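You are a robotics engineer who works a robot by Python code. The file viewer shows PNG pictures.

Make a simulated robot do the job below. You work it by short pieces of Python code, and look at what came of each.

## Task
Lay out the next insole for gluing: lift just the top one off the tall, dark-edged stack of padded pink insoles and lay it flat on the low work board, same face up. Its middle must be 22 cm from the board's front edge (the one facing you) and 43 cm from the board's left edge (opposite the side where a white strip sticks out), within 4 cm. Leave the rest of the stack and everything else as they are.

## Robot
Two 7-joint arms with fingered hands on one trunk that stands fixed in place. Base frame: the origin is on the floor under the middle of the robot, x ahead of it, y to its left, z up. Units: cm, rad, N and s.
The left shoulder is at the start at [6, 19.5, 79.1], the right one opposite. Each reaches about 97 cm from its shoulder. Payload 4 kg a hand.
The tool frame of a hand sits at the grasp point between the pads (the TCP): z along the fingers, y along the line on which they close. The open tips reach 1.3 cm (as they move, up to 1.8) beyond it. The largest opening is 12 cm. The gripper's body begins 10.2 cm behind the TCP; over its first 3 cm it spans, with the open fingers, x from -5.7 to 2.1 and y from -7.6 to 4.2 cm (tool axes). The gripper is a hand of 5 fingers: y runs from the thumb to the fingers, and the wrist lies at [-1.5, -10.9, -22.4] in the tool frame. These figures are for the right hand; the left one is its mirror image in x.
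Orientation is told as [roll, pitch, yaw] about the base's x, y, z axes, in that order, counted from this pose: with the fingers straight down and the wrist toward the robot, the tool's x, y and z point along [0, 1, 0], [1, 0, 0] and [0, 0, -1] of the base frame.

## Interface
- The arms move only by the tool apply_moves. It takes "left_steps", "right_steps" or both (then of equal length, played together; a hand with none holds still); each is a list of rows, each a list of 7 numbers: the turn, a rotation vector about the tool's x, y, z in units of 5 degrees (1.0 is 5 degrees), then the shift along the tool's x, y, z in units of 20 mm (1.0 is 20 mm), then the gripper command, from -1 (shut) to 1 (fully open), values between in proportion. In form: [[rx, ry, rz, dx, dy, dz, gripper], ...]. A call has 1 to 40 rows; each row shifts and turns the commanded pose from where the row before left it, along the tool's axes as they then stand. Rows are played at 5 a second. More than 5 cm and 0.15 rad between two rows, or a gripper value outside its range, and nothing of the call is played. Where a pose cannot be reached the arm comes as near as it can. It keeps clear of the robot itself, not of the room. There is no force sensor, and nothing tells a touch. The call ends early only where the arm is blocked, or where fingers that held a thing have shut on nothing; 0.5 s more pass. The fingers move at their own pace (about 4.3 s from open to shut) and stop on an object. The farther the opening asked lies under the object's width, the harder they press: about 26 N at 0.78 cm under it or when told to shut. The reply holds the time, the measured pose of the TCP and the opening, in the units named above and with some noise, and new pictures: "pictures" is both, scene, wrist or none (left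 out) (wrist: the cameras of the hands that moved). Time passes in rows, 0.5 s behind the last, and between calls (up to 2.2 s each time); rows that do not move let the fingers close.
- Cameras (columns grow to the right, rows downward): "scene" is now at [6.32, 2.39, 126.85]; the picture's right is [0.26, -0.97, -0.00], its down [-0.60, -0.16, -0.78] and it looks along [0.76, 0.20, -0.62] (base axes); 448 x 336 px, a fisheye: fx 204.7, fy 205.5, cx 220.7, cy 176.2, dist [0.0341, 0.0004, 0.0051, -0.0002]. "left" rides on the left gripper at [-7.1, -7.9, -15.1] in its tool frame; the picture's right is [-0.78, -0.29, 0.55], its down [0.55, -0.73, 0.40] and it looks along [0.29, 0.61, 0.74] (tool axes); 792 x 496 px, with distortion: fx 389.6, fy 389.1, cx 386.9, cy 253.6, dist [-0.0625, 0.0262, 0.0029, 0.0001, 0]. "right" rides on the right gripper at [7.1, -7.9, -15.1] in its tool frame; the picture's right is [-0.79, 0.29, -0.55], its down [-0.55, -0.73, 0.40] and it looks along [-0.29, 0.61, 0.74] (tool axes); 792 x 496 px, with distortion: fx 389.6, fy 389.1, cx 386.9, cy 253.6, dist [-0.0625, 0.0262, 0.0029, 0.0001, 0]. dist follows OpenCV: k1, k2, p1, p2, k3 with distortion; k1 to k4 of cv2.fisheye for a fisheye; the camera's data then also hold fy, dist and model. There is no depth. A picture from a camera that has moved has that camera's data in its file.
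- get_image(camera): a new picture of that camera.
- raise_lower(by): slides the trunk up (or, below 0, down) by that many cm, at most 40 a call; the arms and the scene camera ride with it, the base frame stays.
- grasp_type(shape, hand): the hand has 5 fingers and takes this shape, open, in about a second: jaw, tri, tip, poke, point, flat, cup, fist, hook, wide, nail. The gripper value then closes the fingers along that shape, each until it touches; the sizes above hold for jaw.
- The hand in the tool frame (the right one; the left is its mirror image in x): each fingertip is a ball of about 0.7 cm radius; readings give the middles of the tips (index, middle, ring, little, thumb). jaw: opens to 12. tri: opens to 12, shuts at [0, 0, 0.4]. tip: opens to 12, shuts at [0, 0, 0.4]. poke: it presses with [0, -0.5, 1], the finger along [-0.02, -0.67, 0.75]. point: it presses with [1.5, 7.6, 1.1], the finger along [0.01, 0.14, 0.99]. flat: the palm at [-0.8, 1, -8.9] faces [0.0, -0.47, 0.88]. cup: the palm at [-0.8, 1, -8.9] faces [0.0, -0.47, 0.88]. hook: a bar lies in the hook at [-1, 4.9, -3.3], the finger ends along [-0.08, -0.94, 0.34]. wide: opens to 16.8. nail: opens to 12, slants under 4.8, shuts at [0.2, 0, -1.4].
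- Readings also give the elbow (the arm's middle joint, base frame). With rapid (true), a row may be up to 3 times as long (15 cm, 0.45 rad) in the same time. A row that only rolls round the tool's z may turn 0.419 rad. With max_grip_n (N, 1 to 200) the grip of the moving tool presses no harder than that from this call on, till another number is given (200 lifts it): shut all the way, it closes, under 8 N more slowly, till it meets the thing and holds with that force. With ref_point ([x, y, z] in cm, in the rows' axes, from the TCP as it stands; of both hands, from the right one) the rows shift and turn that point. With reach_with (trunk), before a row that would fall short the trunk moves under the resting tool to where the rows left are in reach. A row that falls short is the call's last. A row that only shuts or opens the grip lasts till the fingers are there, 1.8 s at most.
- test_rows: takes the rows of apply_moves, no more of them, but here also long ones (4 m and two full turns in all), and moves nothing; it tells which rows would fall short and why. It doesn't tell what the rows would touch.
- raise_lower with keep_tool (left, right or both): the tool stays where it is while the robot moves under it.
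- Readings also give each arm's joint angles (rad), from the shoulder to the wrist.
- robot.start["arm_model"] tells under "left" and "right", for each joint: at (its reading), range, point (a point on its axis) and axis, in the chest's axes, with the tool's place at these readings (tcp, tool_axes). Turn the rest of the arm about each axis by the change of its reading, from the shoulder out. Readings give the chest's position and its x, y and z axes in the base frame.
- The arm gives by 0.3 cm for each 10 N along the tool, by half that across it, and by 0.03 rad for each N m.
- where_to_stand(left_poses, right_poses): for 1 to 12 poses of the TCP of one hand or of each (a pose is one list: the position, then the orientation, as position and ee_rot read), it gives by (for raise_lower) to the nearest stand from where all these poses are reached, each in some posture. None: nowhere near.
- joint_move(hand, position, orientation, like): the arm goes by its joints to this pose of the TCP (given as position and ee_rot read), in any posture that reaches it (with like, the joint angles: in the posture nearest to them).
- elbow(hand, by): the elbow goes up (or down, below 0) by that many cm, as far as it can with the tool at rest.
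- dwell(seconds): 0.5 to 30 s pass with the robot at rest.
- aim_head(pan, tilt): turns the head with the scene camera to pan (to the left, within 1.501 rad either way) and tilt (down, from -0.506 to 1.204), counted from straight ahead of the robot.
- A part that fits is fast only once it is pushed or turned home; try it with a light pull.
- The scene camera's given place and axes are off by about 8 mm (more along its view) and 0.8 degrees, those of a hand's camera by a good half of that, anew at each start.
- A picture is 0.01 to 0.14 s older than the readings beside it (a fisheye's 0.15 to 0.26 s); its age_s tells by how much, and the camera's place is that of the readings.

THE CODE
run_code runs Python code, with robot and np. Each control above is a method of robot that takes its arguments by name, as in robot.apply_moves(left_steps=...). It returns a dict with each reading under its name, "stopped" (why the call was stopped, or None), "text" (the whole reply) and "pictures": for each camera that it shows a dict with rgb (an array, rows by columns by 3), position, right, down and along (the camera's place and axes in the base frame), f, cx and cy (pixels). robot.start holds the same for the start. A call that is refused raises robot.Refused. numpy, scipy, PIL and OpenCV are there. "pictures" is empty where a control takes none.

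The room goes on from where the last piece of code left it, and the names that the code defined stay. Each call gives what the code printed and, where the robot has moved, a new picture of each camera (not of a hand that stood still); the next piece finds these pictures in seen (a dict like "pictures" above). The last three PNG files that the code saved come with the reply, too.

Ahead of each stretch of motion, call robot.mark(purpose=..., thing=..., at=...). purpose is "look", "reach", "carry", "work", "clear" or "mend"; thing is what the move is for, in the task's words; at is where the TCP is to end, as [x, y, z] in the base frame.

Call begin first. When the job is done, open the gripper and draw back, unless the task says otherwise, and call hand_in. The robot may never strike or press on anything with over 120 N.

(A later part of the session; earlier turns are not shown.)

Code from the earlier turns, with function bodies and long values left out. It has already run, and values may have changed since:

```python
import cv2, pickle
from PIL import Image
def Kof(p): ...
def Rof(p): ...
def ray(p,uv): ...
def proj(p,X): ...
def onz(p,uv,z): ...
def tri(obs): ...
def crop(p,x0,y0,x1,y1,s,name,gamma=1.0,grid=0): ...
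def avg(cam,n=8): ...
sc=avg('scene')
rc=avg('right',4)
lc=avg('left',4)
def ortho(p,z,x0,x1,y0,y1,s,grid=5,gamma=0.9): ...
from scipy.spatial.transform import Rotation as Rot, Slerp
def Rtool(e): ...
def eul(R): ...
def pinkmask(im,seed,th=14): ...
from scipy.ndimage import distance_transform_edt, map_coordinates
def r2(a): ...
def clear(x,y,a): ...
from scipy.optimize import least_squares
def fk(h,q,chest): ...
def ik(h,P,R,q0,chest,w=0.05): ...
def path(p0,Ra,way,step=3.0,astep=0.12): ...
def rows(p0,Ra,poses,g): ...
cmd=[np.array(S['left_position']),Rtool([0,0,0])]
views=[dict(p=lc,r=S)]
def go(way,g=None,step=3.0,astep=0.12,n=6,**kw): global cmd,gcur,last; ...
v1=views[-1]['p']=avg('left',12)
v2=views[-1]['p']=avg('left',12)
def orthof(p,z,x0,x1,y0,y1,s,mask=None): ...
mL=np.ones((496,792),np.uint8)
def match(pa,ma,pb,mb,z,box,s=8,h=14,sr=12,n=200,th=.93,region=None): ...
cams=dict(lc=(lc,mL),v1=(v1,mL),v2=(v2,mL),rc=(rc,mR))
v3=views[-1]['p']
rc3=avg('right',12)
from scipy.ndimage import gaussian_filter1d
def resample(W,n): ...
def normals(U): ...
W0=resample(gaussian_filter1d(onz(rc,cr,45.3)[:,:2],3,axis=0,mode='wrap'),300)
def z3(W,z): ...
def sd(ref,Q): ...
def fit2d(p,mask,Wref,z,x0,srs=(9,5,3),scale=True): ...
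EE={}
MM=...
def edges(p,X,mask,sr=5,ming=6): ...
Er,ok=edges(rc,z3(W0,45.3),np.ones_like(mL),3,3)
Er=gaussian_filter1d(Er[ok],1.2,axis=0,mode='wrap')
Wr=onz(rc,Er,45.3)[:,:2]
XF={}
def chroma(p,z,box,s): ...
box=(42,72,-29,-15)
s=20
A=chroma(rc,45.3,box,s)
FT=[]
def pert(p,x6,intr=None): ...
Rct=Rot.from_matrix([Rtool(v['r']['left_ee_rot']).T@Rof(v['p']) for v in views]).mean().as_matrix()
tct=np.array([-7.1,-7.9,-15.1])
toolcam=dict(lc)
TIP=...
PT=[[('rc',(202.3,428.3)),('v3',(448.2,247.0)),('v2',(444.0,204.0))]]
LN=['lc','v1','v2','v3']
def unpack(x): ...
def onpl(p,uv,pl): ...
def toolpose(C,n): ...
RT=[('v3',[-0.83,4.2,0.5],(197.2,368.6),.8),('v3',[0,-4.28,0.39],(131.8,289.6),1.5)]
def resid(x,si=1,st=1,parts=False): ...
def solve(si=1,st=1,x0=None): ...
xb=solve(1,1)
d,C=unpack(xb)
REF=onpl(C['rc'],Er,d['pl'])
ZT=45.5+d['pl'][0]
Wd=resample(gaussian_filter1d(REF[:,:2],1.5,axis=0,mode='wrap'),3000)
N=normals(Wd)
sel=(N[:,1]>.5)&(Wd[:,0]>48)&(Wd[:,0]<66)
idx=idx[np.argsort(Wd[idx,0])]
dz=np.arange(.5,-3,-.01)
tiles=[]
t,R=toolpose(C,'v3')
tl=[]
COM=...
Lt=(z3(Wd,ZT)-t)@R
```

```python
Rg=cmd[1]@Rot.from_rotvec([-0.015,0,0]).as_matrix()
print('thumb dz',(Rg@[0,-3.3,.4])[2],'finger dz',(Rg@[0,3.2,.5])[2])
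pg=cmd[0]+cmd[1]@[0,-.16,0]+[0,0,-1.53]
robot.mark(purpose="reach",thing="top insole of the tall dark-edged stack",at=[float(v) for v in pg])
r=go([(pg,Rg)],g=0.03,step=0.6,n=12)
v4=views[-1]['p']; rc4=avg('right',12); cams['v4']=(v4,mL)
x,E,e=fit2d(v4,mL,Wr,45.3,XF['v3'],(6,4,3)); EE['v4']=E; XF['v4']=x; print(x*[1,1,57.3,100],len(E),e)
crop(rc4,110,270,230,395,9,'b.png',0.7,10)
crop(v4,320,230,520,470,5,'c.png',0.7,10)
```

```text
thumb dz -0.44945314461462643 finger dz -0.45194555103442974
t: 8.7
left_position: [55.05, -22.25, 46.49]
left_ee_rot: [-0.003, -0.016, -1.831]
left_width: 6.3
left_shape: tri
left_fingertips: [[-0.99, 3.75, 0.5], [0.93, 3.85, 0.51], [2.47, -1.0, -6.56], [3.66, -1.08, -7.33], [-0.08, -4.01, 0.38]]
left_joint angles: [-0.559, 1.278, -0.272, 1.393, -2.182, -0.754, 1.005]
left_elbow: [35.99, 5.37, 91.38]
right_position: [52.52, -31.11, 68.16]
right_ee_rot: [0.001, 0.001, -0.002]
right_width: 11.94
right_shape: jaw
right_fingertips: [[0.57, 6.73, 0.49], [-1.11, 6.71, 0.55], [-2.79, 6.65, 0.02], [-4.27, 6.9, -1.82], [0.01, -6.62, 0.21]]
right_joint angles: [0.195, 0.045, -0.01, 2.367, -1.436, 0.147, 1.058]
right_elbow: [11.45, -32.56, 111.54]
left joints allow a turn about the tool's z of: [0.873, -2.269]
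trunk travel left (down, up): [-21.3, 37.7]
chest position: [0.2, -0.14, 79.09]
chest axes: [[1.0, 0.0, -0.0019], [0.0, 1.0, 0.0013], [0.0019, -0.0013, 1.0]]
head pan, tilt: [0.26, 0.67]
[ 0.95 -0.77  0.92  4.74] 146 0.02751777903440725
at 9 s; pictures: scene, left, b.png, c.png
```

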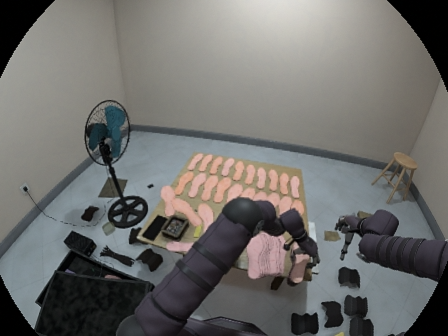

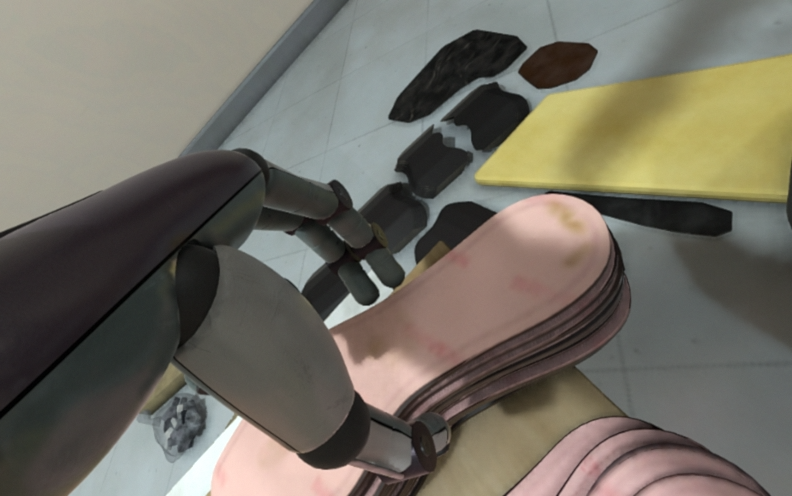

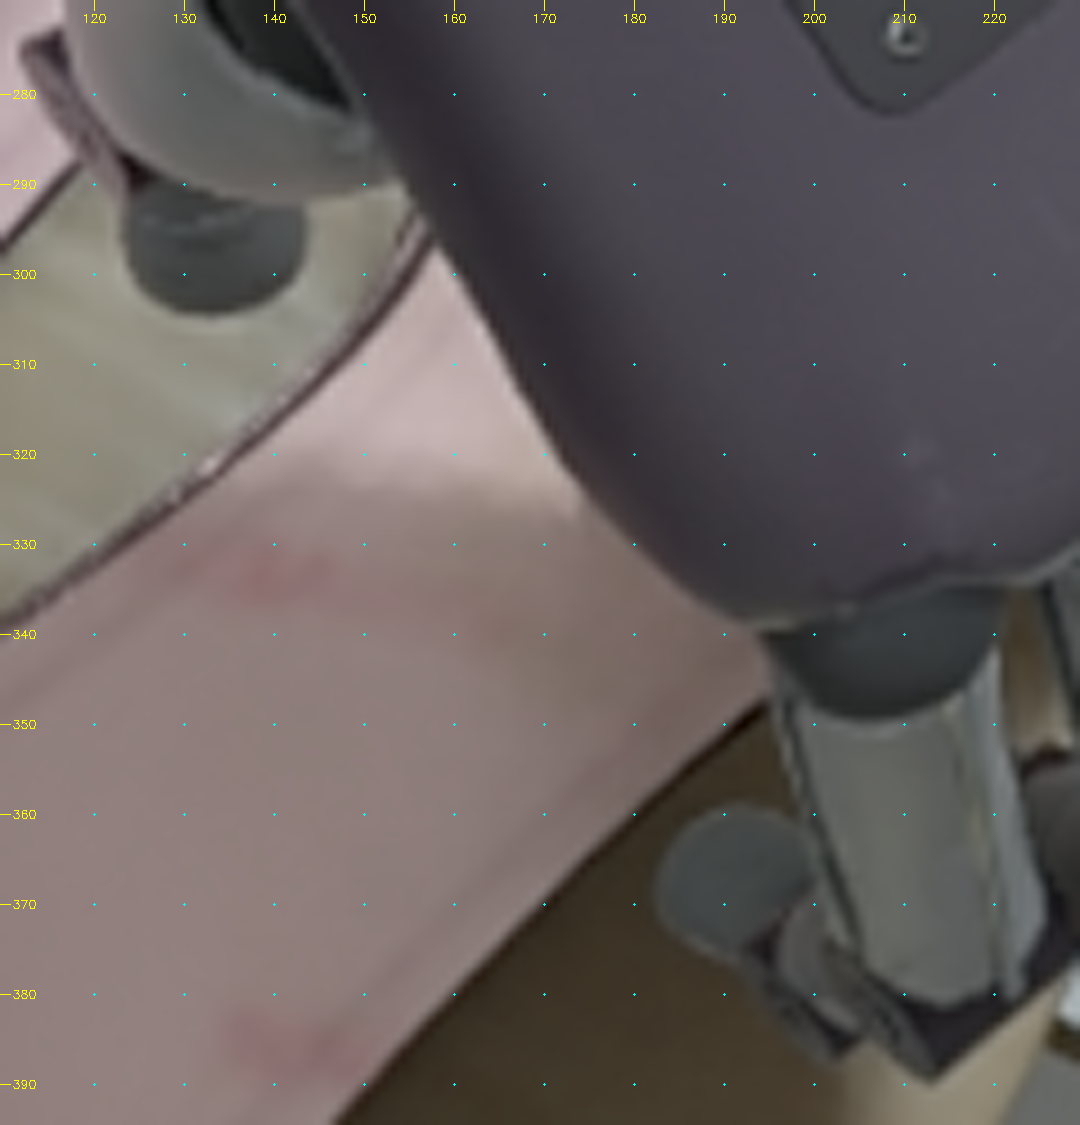

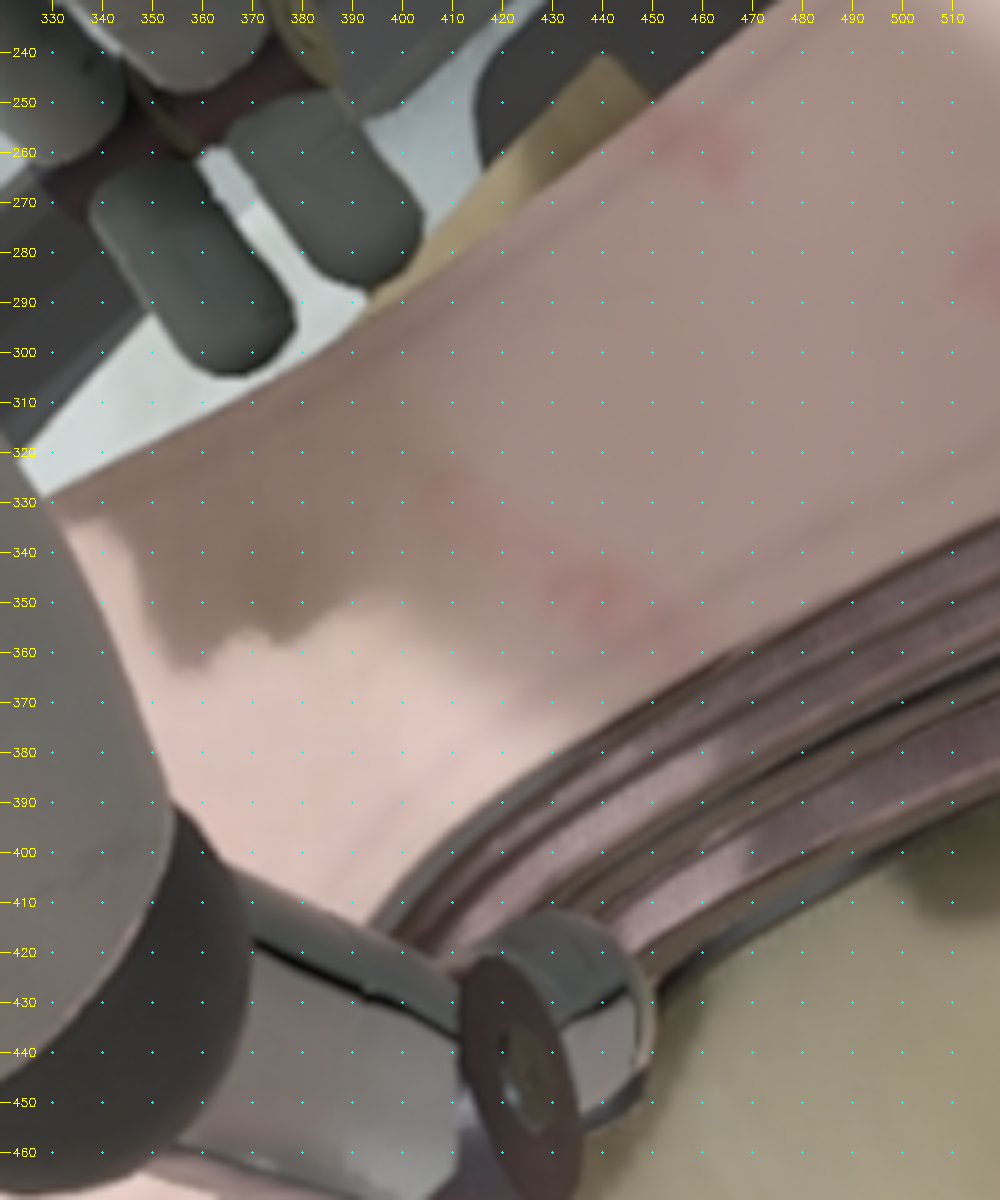

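```python
def rcal(p):
    q=dict(C['rc']); q['rgb']=p['rgb']; return q
def lcal(p): return pert(p,d['mL'],d['iL'])
Image.fromarray(np.hstack([ortho(rcal(p),ZT,42,72,-29,-15,32,2,.7) for p in (rc,rc3,rc4)])).save('a.png')
Image.fromarray(np.hstack([ortho(lcal(p),ZT,42,72,-29,-14,36,2,.6) for p in (v3,v4)])).save('b.png')
df=np.dstack([rc3['rgb'][...,0],rc4['rgb'][...,0],rc4['rgb'][...,0]])
crop(df,0,150,330,470,3,'c.png',.8)
```

```text
at 9 s; pictures: a.png, b.png, c.png
```

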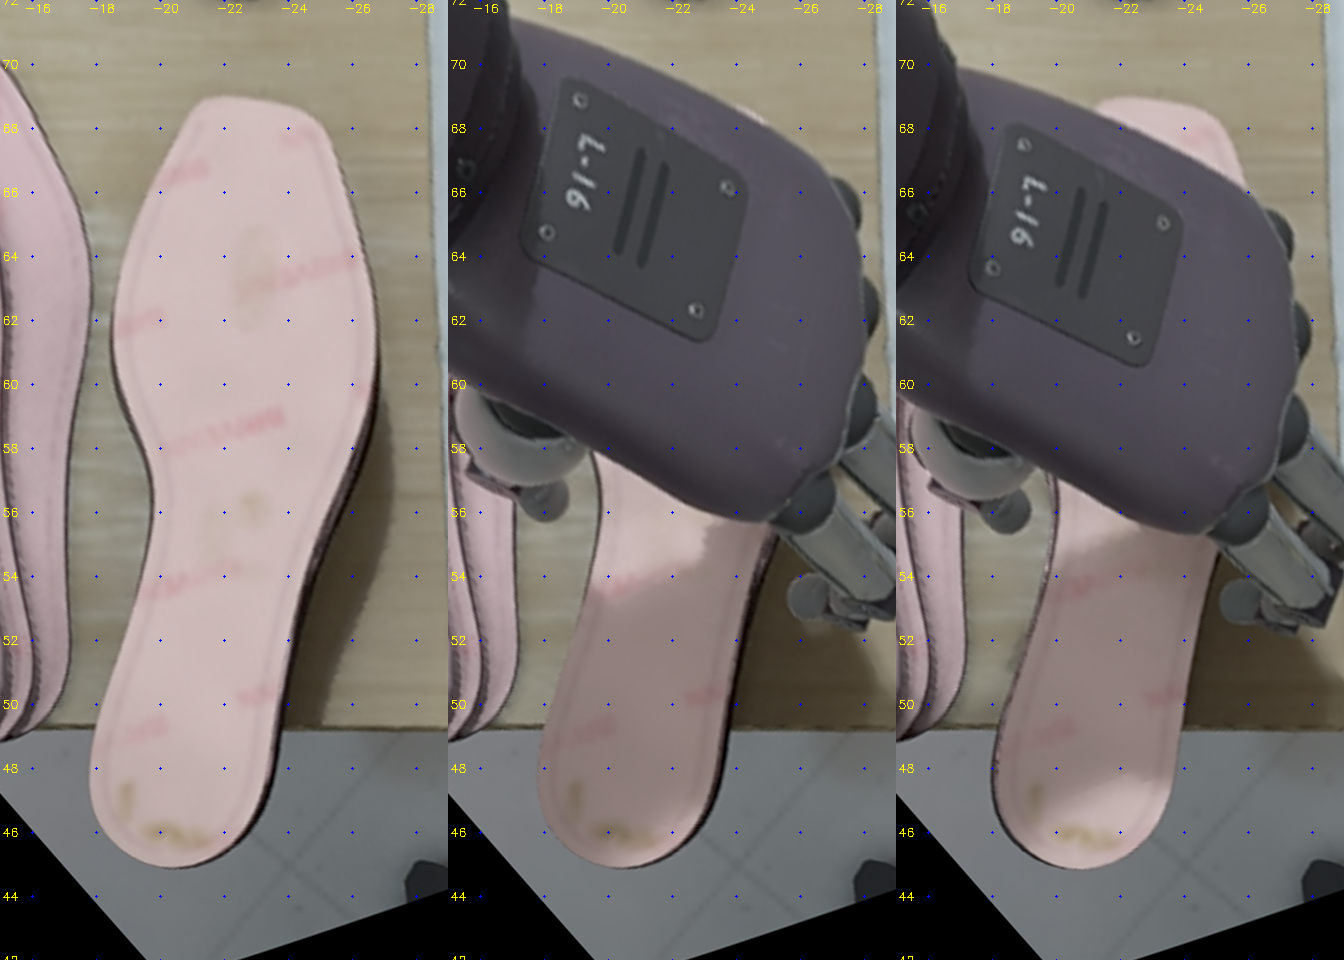

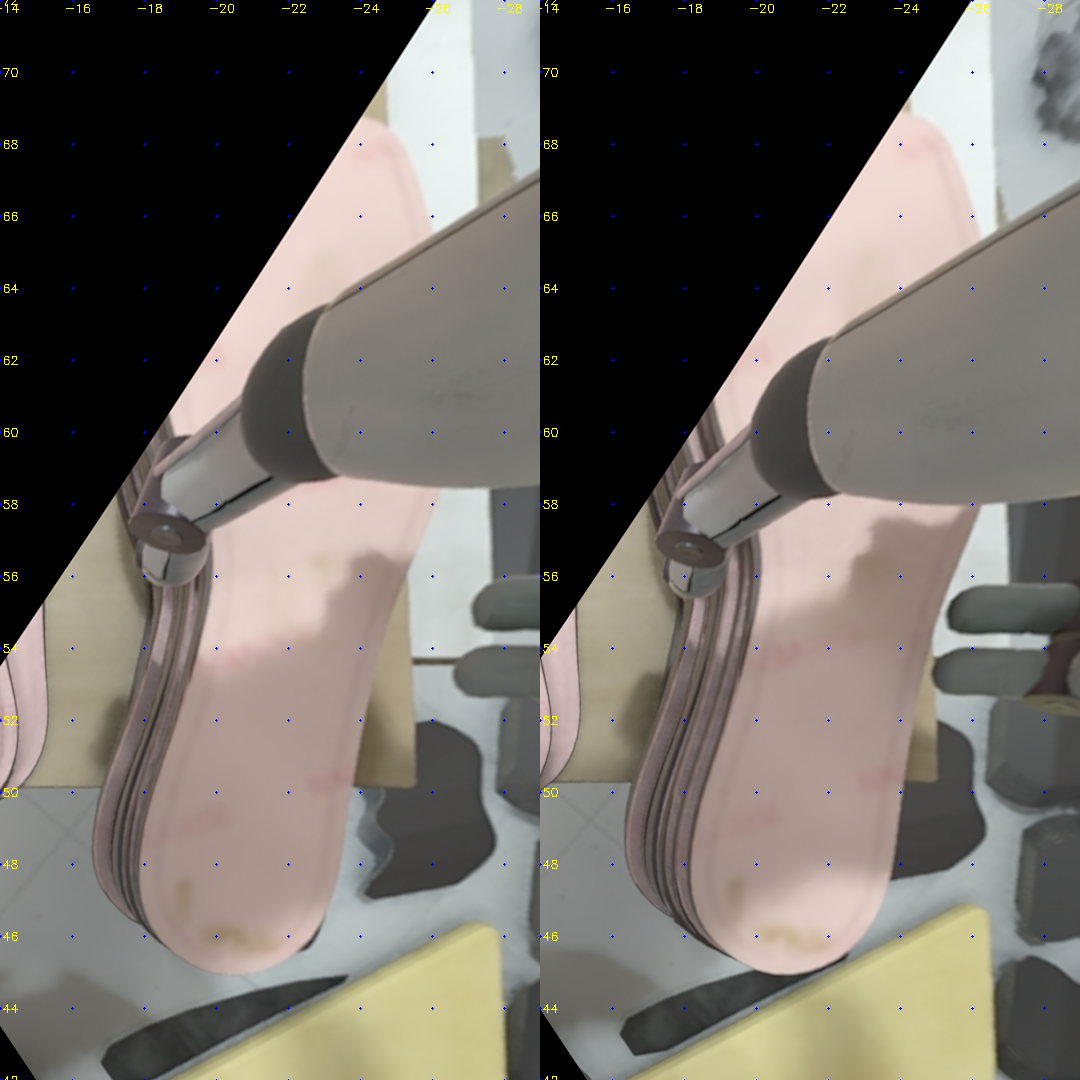

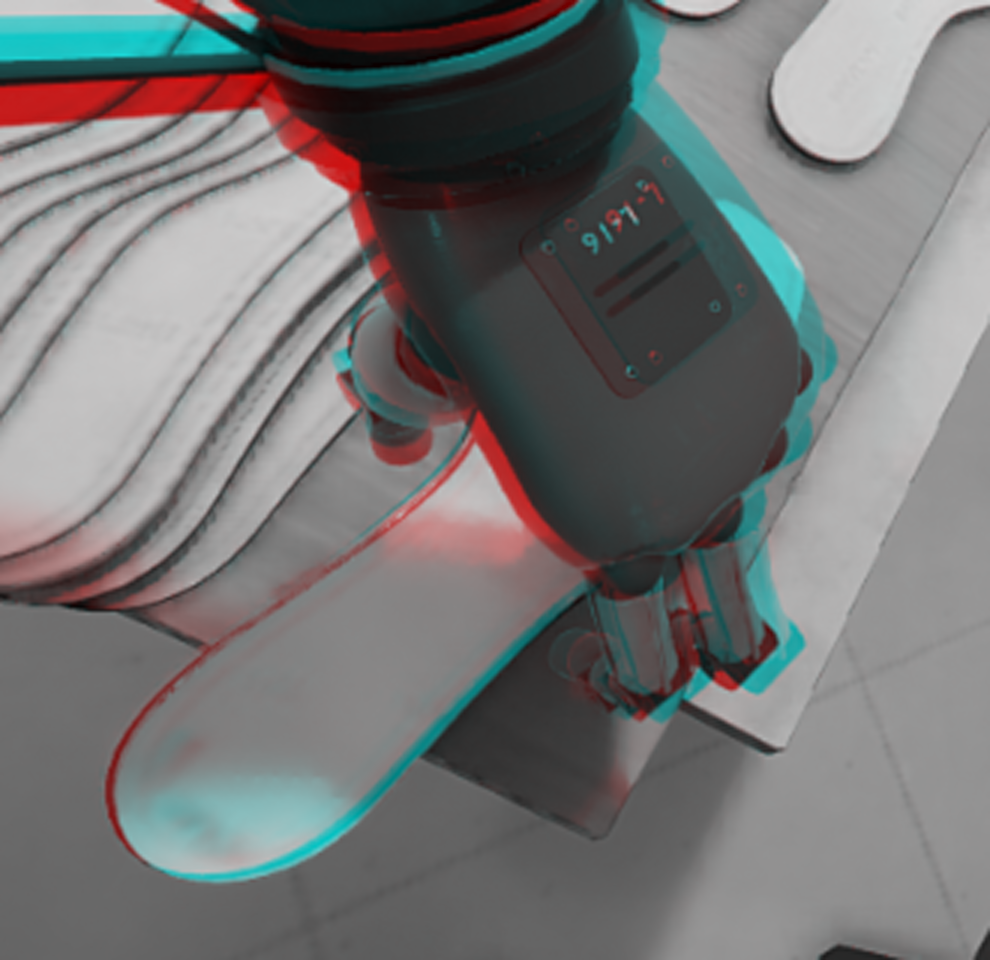

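```python
SH=z3(REF[:,:2]-COM,0)   # top-face outline about its centroid
def fit6(obs,x0,srs=(6,4,3),tiltprior=.05):
    x=np.array(x0,float); xi=x.copy()
    for sr in srs:
        R=Rot.from_rotvec(x[3:]).as_matrix(); Es=[]
        for p,m in obs:
            E,ok=edges(p,SH@R.T+x[:3],m,sr); Es.append((np.array(p['position']),ray(p,E[ok])))
        def f(x):
            R=Rot.from_rotvec(x[3:]).as_matrix(); o_=[]
            for o,dd in Es:
                o=(o-x[:3])@R; dd=dd@R; Q=o-dd*(o[2]/dd[:,2])[:,None]; o_.append(sd(SH[:,:2],Q[:,:2])/.04)
            return np.r_[np.concatenate(o_),(x[3:5]-xi[3:5])/tiltprior]
        s=least_squares(f,x,loss='cauchy',x_scale=[1,1,1,.05,.05,.05]); x=s.x
    return x,[len(e[1]) for e in Es],float(np.median(np.abs(s.fun))*.04)
mR4=np.zeros_like(mL); cv2.fillPoly(mR4,[np.array([[0,350],[148,298],[190,345],[180,365],[180,496],[0,496]])],1); cv2.fillPoly(mR4,[np.array([[240,200],[290,200],[290,270],[272,262]])],1)
for p,q in ((v3,rc3),(v4,rc4)):
    pl_=lcal(p); t,R=toolpose({'a':pl_,'tool':C['tool']},'a'); print('tcp',t,eul(R)*57.3)
    for ob,tp in (([(pl_,mL)],.0005),([(pl_,mL)],.05),([(pl_,mL),(rcal(q),mR4)],.05)):
        x,n_,e=fit6(ob,[*COM,ZT,0,0,0],(9,5,3),tp); Ri=Rot.from_rotvec(x[3:]).as_matrix()
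        print(x*[1,1,1,57.3,57.3,57.3],n_,round(e,3),'tips over face',[round(float(((R@X+t-x[:3])@Ri)[2]),2) for X in ([-.85,3.2,.5],[.85,3.2,.5],[0,-3.3,.39])])
```

```text
tcp [ 54.98 -22.41  47.97] [  -0.07   -0.   -104.93]
[ 57.65 -22.16  46.    -0.     0.     0.06] [161] 0.01 tips over face [1.47, 1.47, 1.58]
[ 57.67 -22.16  46.02   0.24   0.14  -0.05] [160] 0.009 tips over face [1.46, 1.46, 1.55]
[ 57.64 -22.14  46.04   0.46   0.07  -0.04] [160, 127] 0.016 tips over face [1.45, 1.45, 1.51]
tcp [ 55.15 -22.29  46.44] [  -0.09   -0.84 -105.02]
[ 57.7  -22.35  46.04   0.     0.01   0.67] [153] 0.011 tips over face [-0.05, -0.06, -0.04]
[ 57.74 -22.35  46.09   0.69   0.36   0.36] [154] 0.008 tips over face [-0.1, -0.09, -0.14]
[ 57.62 -22.35  46.01  -0.25  -0.32   0.79] [155, 131] 0.027 tips over face [-0.01, -0.03, 0.01]
at 9 s; pictures: none, as the robot has not moved
```

```python
last=robot.apply_moves(left_steps=[[0,0,0,0,0,0,-1]],max_grip_n=6); gcur=-1
print(last['text'])
v5=avg('left',10); rc5=avg('right',10); views.append(dict(p=v5,r=last))
crop(rc5,110,270,230,395,8,'b.png',0.7,10)
crop(v5,320,230,520,470,4,'c.png',0.7,10)
def state(p,x0,tp=.05,srs=(9,5,3),mask=None):
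    pl_=lcal(p); t,R=toolpose({'a':pl_,'tool':C['tool']},'a'); print('tcp',t,eul(R)*57.3)
    x,n_,e=fit6([(pl_,mL if mask is None else mask)],x0,srs,tp); Ri=Rot.from_rotvec(x[3:]).as_matrix()
    print('insole',x[:3],Rot.from_matrix(Ri).as_euler('xyz',degrees=True),n_,round(e,3),'tips over face',[round(float(((R@X+t-x[:3])@Ri)[2]),2) for X in np.array(last['left_fingertips'])[[0,1,4]]])
    return x,R.T@(x[:3]-t),R.T@Ri
x5,tI,RI=state(v5,[*COM,ZT,0,0,0])
```

```text
t: 10.2
left_position: [54.95, -22.21, 46.41]
left_ee_rot: [-0.003, -0.016, -1.831]
left_width: 5.19
left_shape: tri
left_fingertips: [[-0.95, 3.25, 0.53], [0.78, 3.27, 0.52], [2.45, -0.79, -7.51], [3.75, -0.87, -8.1], [0.02, -3.48, 0.37]]
left_joint angles: [-0.557, 1.276, -0.272, 1.396, -2.18, -0.752, 1.004]
left_elbow: [35.99, 5.37, 91.38]
right_position: [52.51, -31.1, 68.16]
right_ee_rot: [0.001, 0.001, -0.002]
right_width: 11.94
right_shape: jaw
right_fingertips: [[0.57, 6.73, 0.49], [-1.11, 6.71, 0.55], [-2.79, 6.65, 0.02], [-4.27, 6.9, -1.82], [0.01, -6.62, 0.21]]
right_joint angles: [0.195, 0.045, -0.01, 2.367, -1.436, 0.147, 1.058]
right_elbow: [11.65, -32.42, 111.59]
left joints allow a turn about the tool's z of: [0.873, -2.269]
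trunk travel left (down, up): [-21.3, 37.7]
chest position: [0.2, -0.14, 79.1]
chest axes: [[1.0, 0.0, -0.0019], [0.0, 1.0, 0.0013], [0.0019, -0.0013, 1.0]]
head pan, tilt: [0.26, 0.67]
tcp [ 54.98 -22.35  46.52] [  -0.21   -0.98 -105.  ]
insole [ 57.63 -22.3   46.2 ] [ 0.81  0.54 -0.47] [157] 0.009 tips over face [-0.15, -0.12, -0.17]
at 10 s; pictures: scene, left, b.png, c.png
```

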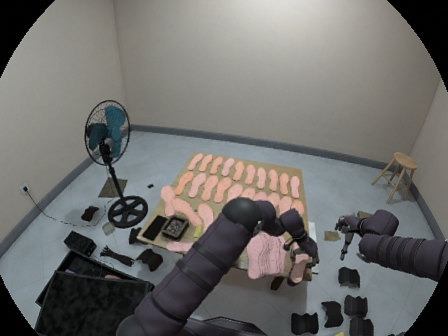

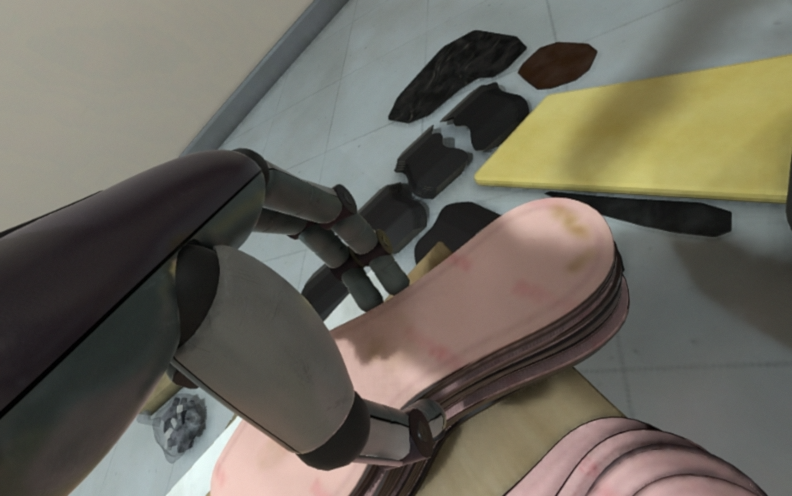

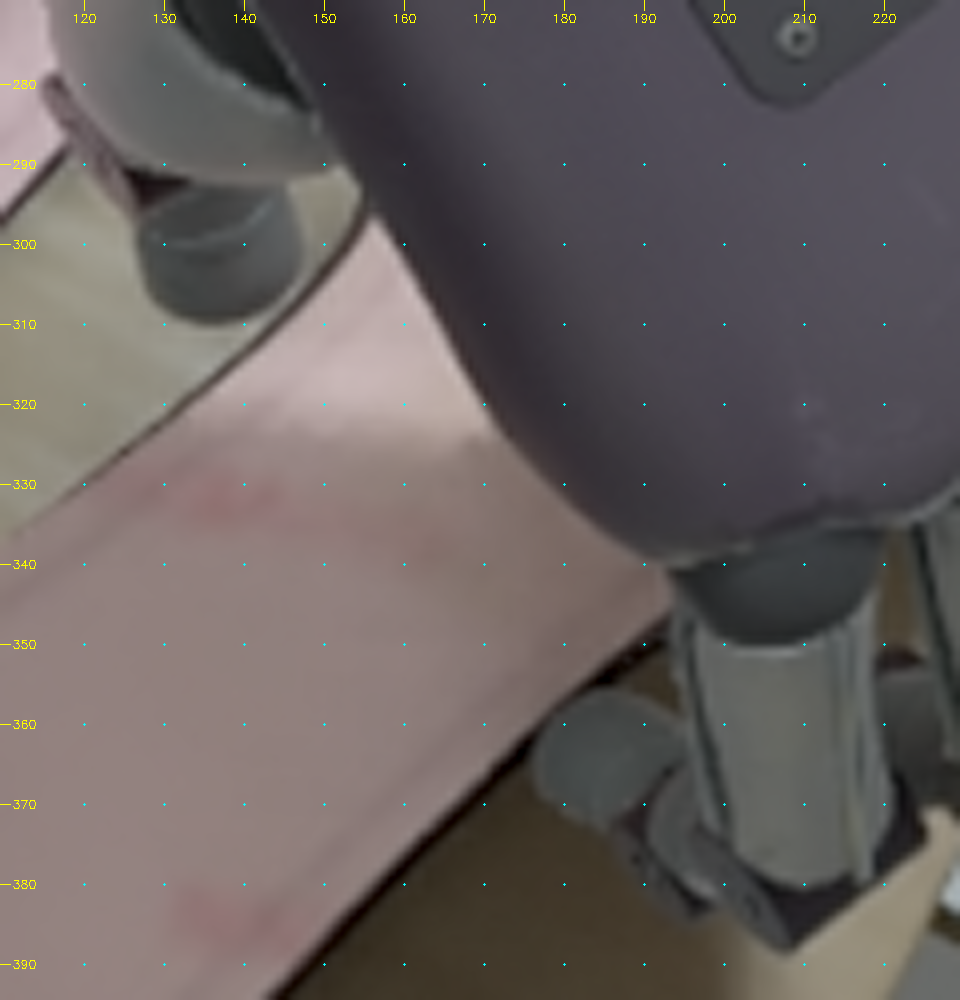

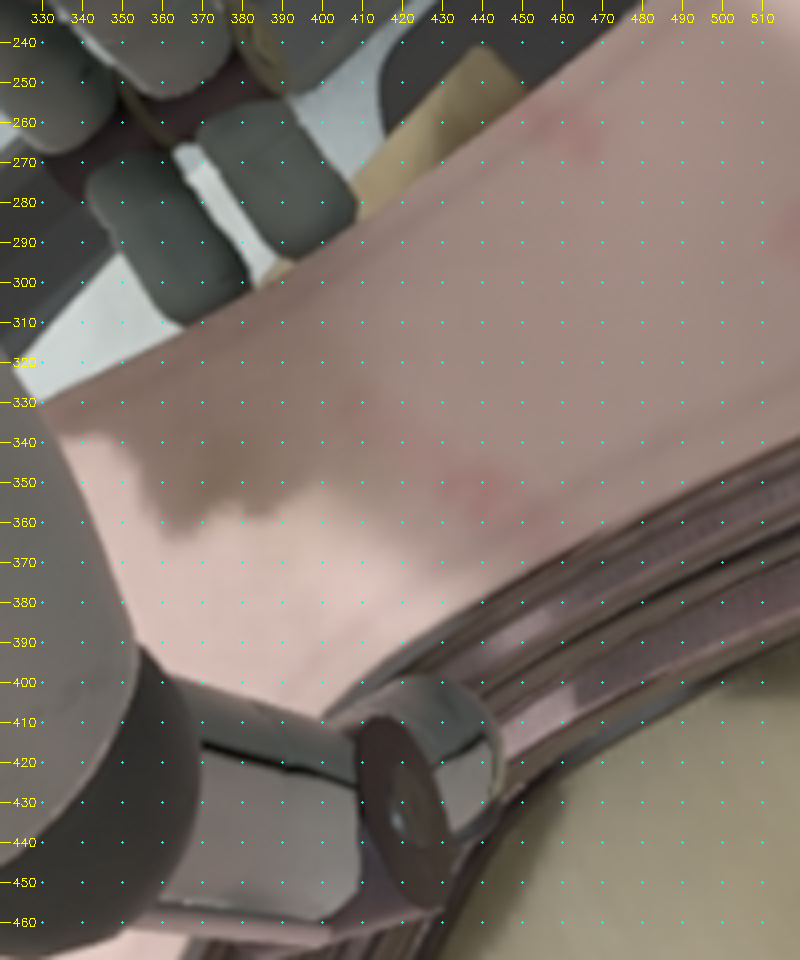

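```python
robot.mark(purpose="carry",thing="top insole",at=[71.5,16.8,41.2])
r=go([(cmd[0]+[0,0,.4],cmd[1]),(cmd[0]+[0,0,1.8],cmd[1])],step=0.7,n=10)
v6=views[-1]['p']; rc6=avg('right',6); sc6=avg('scene',6)
x6,tI,RI=state(v6,x5+[0,0,1.8,0,0,0])
crop(v6,200,170,660,496,3,'a.png',0.6,0)
crop(rc6,20,200,300,460,3,'b.png',0.6,0)
crop(sc6,265,225,335,295,10,'c.png',0.7,0)
```

```text
t: 11.3
left_position: [54.95, -22.19, 48.27]
left_ee_rot: [-0.003, -0.016, -1.831]
left_width: 5.19
left_shape: tri
left_fingertips: [[-0.95, 3.25, 0.53], [0.78, 3.27, 0.52], [2.53, -0.59, -7.78], [3.84, -0.63, -8.46], [0.02, -3.48, 0.37]]
left_joint angles: [-0.574, 1.243, -0.284, 1.41, -2.189, -0.771, 1.025]
left_elbow: [35.53, 5.38, 92.71]
right_position: [52.52, -31.1, 68.16]
right_ee_rot: [0.001, 0.001, -0.002]
right_width: 11.94
right_shape: jaw
right_fingertips: [[0.57, 6.73, 0.49], [-1.11, 6.71, 0.55], [-2.79, 6.65, 0.02], [-4.27, 6.9, -1.82], [0.01, -6.62, 0.21]]
right_joint angles: [0.195, 0.045, -0.01, 2.367, -1.436, 0.147, 1.058]
right_elbow: [11.65, -32.42, 111.59]
left joints allow a turn about the tool's z of: [0.873, -0.524]
trunk travel left (down, up): [-21.3, 37.7]
chest position: [0.2, -0.14, 79.09]
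chest axes: [[1.0, 0.0, -0.002], [0.0, 1.0, 0.0013], [0.002, -0.0013, 1.0]]
head pan, tilt: [0.26, 0.67]
tcp [ 54.89 -22.34  48.24] [  -0.31   -0.86 -105.04]
insole [ 57.58 -22.21  47.95] [ 2.16  2.39 -0.14] [145] 0.01 tips over face [-0.26, -0.17, -0.33]
at 12 s; pictures: scene, left, a.png, b.png, c.png
```

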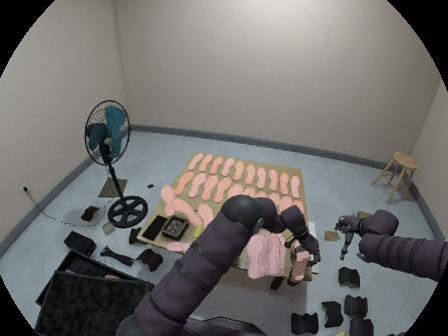

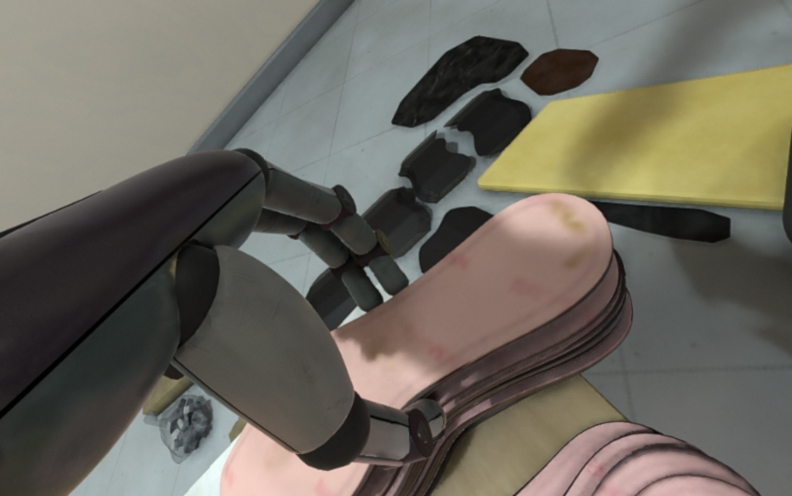

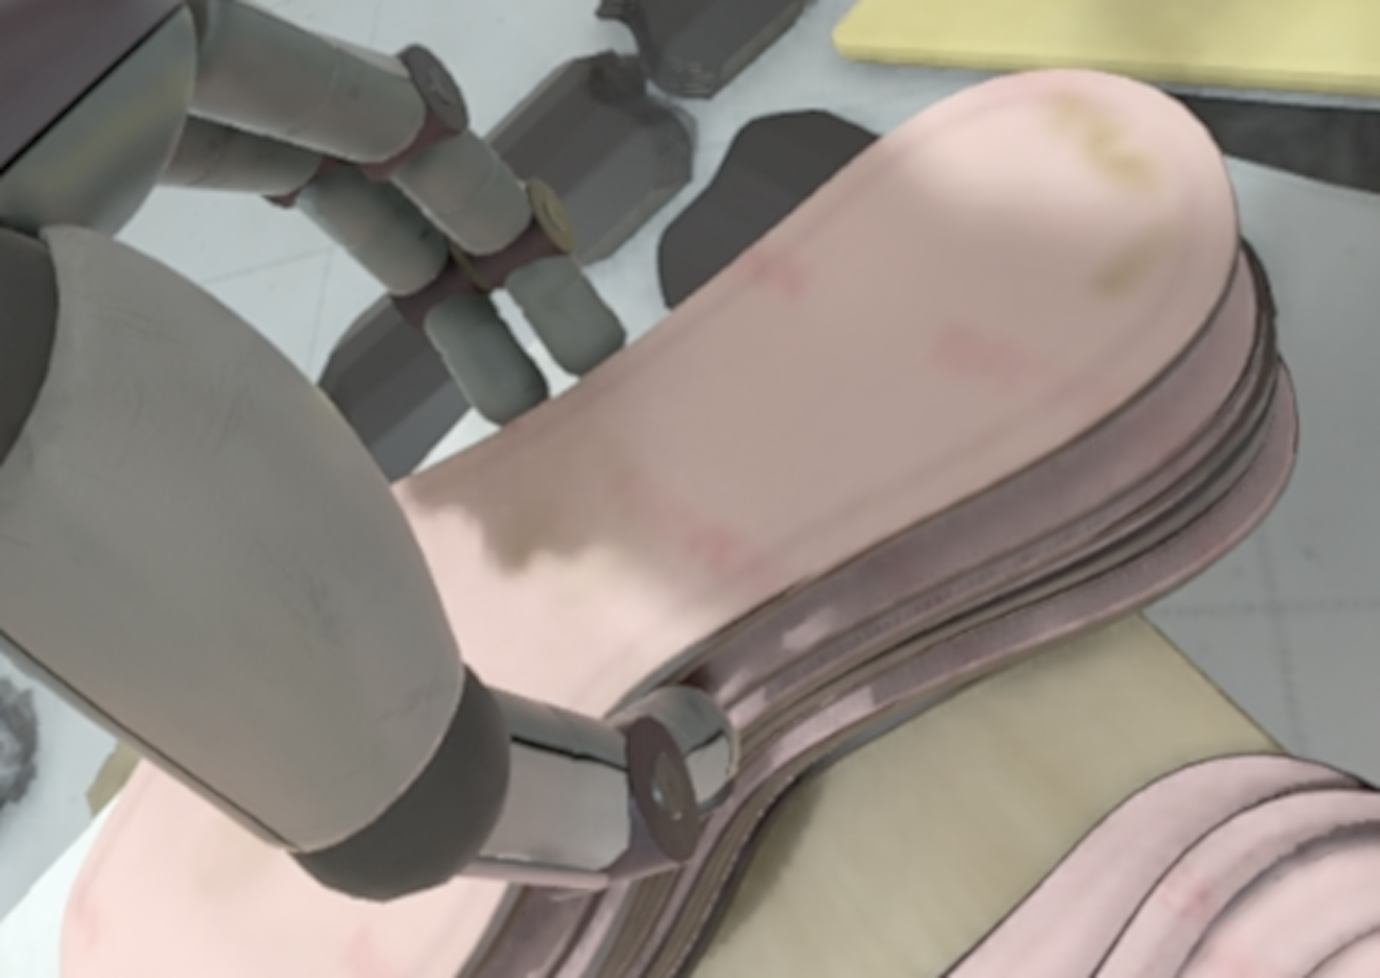

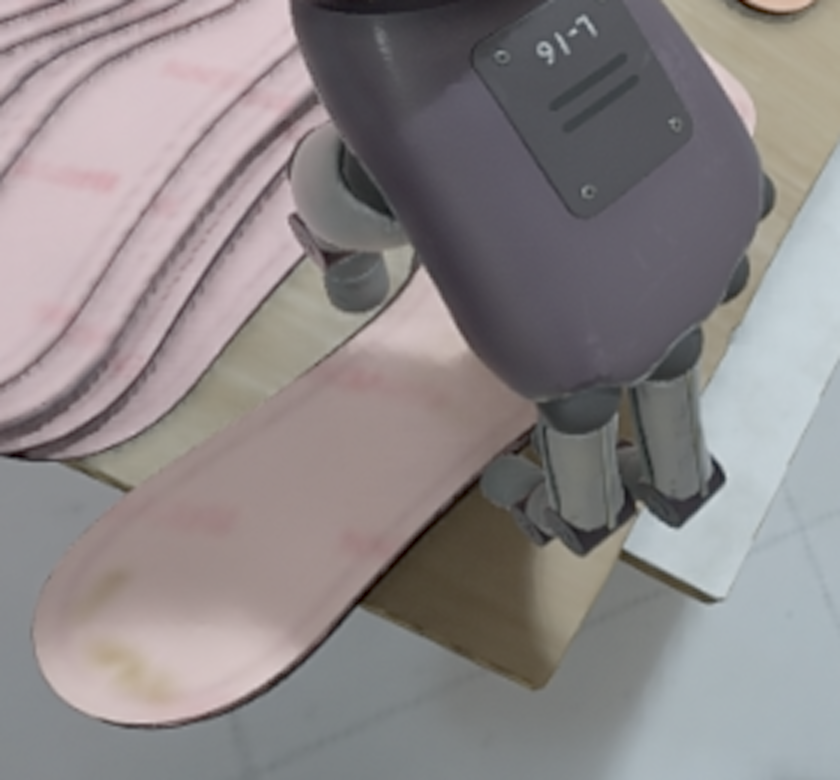

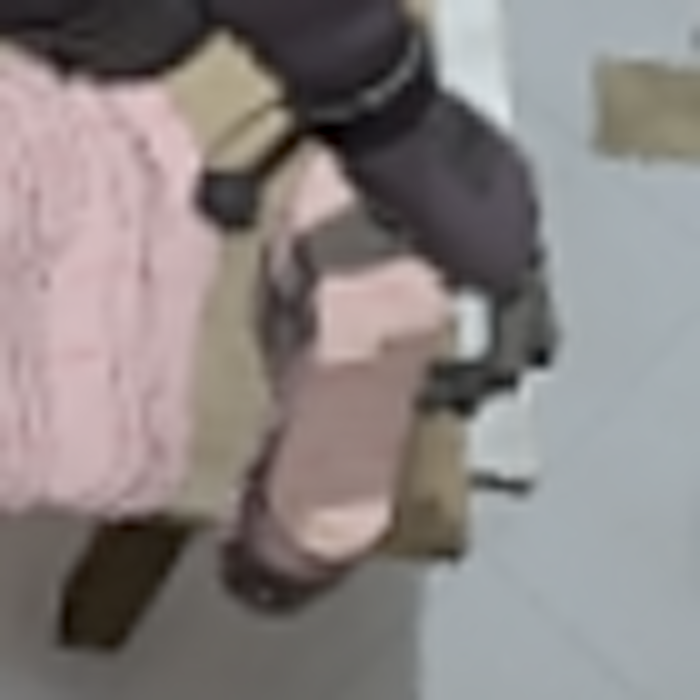

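```python
cl,crr=C['lc'],C['rc']
for o in ([(cl,(656,187)),(crr,(60,70))],[(cl,(591,185)),(crr,(55,29))]): print('scrap',*tri(o))
ZB=39.85
# calibrate scene camera on known points
pairs=[(onz(crr,(202.3,428.3),ZB)[0],(311,279.5)),(onz(crr,(409,47),ZB)[0],(301,169.3)),(onz(cl,(656,187),ZB)[0],(248.3,225)),(onz(cl,(591,185),ZB)[0],(242,217.7)),(onz(cl,(504,444),ZB+.2)[0],(193.2,236.7)),(onz(cl,(525,432),ZB+.2)[0],(198,236.8)),(np.r_[COM,ZT],proj(sc,[57.4,-21.14,46])[0])]
s_=least_squares(lambda x:np.r_[np.concatenate([proj(pert(sc,x),X)[0]-u for X,u in pairs])/.5,x/[.6,.6,.9,.01,.01,.01]],np.zeros(6)); csn=pert(sc,s_.x); print(s_.x*[1,1,1,57,57,57],s_.fun)
print('left edge',onz(cl,[(278,437),(284,494)],ZB))
Image.fromarray(ortho(csn,ZB,42,92,-35,67,14,5)).save('b.png')
print('bowl',tri([(cl,(708,350)),(csn,(216,252))]),tri([(cl,(712,342)),(csn,(228,240.5))]))
s=20; X1,Y1=95,40
o=ortho(cl,ZB+.35,50,X1,-2,Y1,s,0,1.0).astype(np.float32)
obs=((o[...,0]-o[...,1]>24)|(o.mean(2)<100)|(o[...,0]>232)).astype(np.uint8)
obs=cv2.morphologyEx(obs,cv2.MORPH_OPEN,np.ones((5,5),np.uint8))
D=(distance_transform_edt(1-obs)-distance_transform_edt(obs))/s
shape=SH[::2,:2]; mid=np.array(cv2.minAreaRect(SH[:,:2].astype(np.float32))[0])
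for a in list(range(-10,5,5))+list(range(18,58,3)):
    b=max((clear(x,y,np.radians(a)),x,y) for x in np.arange(70,76,.1) for y in np.arange(14.5,21,.1) if np.hypot(x-72,y-17.5)<3)
    print(a,np.round(b,2),'bbox mid',np.array(b[1:])+r2(np.radians(a))@mid)
Image.fromarray(np.hstack([o.astype(np.uint8),np.dstack([obs*255]*3)])).save('a.png')
```

```text
scrap [75.79  4.56 39.9 ] [0.026734072046721794, 0.02673407204670853]
scrap [80.35  8.9  39.79] [0.012225308427023261, 0.01222530842700503]
[ 0.16 -0.14 -0.71  0.05  0.24 -0.36] [ 0.65 -0.54 -0.05  0.09  0.53  0.1   0.28 -0.57 -0.05 -0.6  -0.75  0.92
 -0.48  0.54  0.27 -0.23 -0.79  0.08  0.42 -0.62]
left edge [[73.39 59.7  39.85]
 [66.26 59.88 39.85]]
bowl (array([57.99, 14.3 , 40.25]), [3.7474180252613247, 3.7474180252613314]) (array([59.91, 12.05, 45.49]), [0.28279942025342053, 0.2827994202534149])
-10 [-0.38 71.3  16.  ] bbox mid [70.54 15.85]
-5 [-0.14 72.   16.3 ] bbox mid [71.26 16.09]
0 [-0.39 70.   15.7 ] bbox mid [69.28 15.42]
18 [-0.06 72.6  19.4 ] bbox mid [72.   18.91]
21 [ 0.1 72.9 19.4] bbox mid [72.33 18.88]
24 [ 0.14 73.1  19.1 ] bbox mid [72.56 18.55]
27 [ 0.18 73.4  18.8 ] bbox mid [72.88 18.23]
30 [ 0.24 73.6  18.5 ] bbox mid [73.12 17.9 ]
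33 [ 0.3 73.9 18.3] bbox mid [73.45 17.67]
36 [ 0.4 73.9 17.9] bbox mid [73.48 17.25]
39 [ 0.38 74.   17.6 ] bbox mid [73.62 16.93]
42 [-0.01 73.5  17.5 ] bbox mid [73.15 16.81]
45 [ 0.27 74.1  16.1 ] bbox mid [73.79 15.39]
48 [ 0.28 74.   16.6 ] bbox mid [73.73 15.88]
51 [-0.07 74.9  17.  ] bbox mid [74.66 16.27]
54 [-0.  73.7 15.9] bbox mid [73.5  15.15]
57 [-0.29 73.   15.2 ] bbox mid [72.84 14.44]
at 12 s; pictures: b.png, a.png
```

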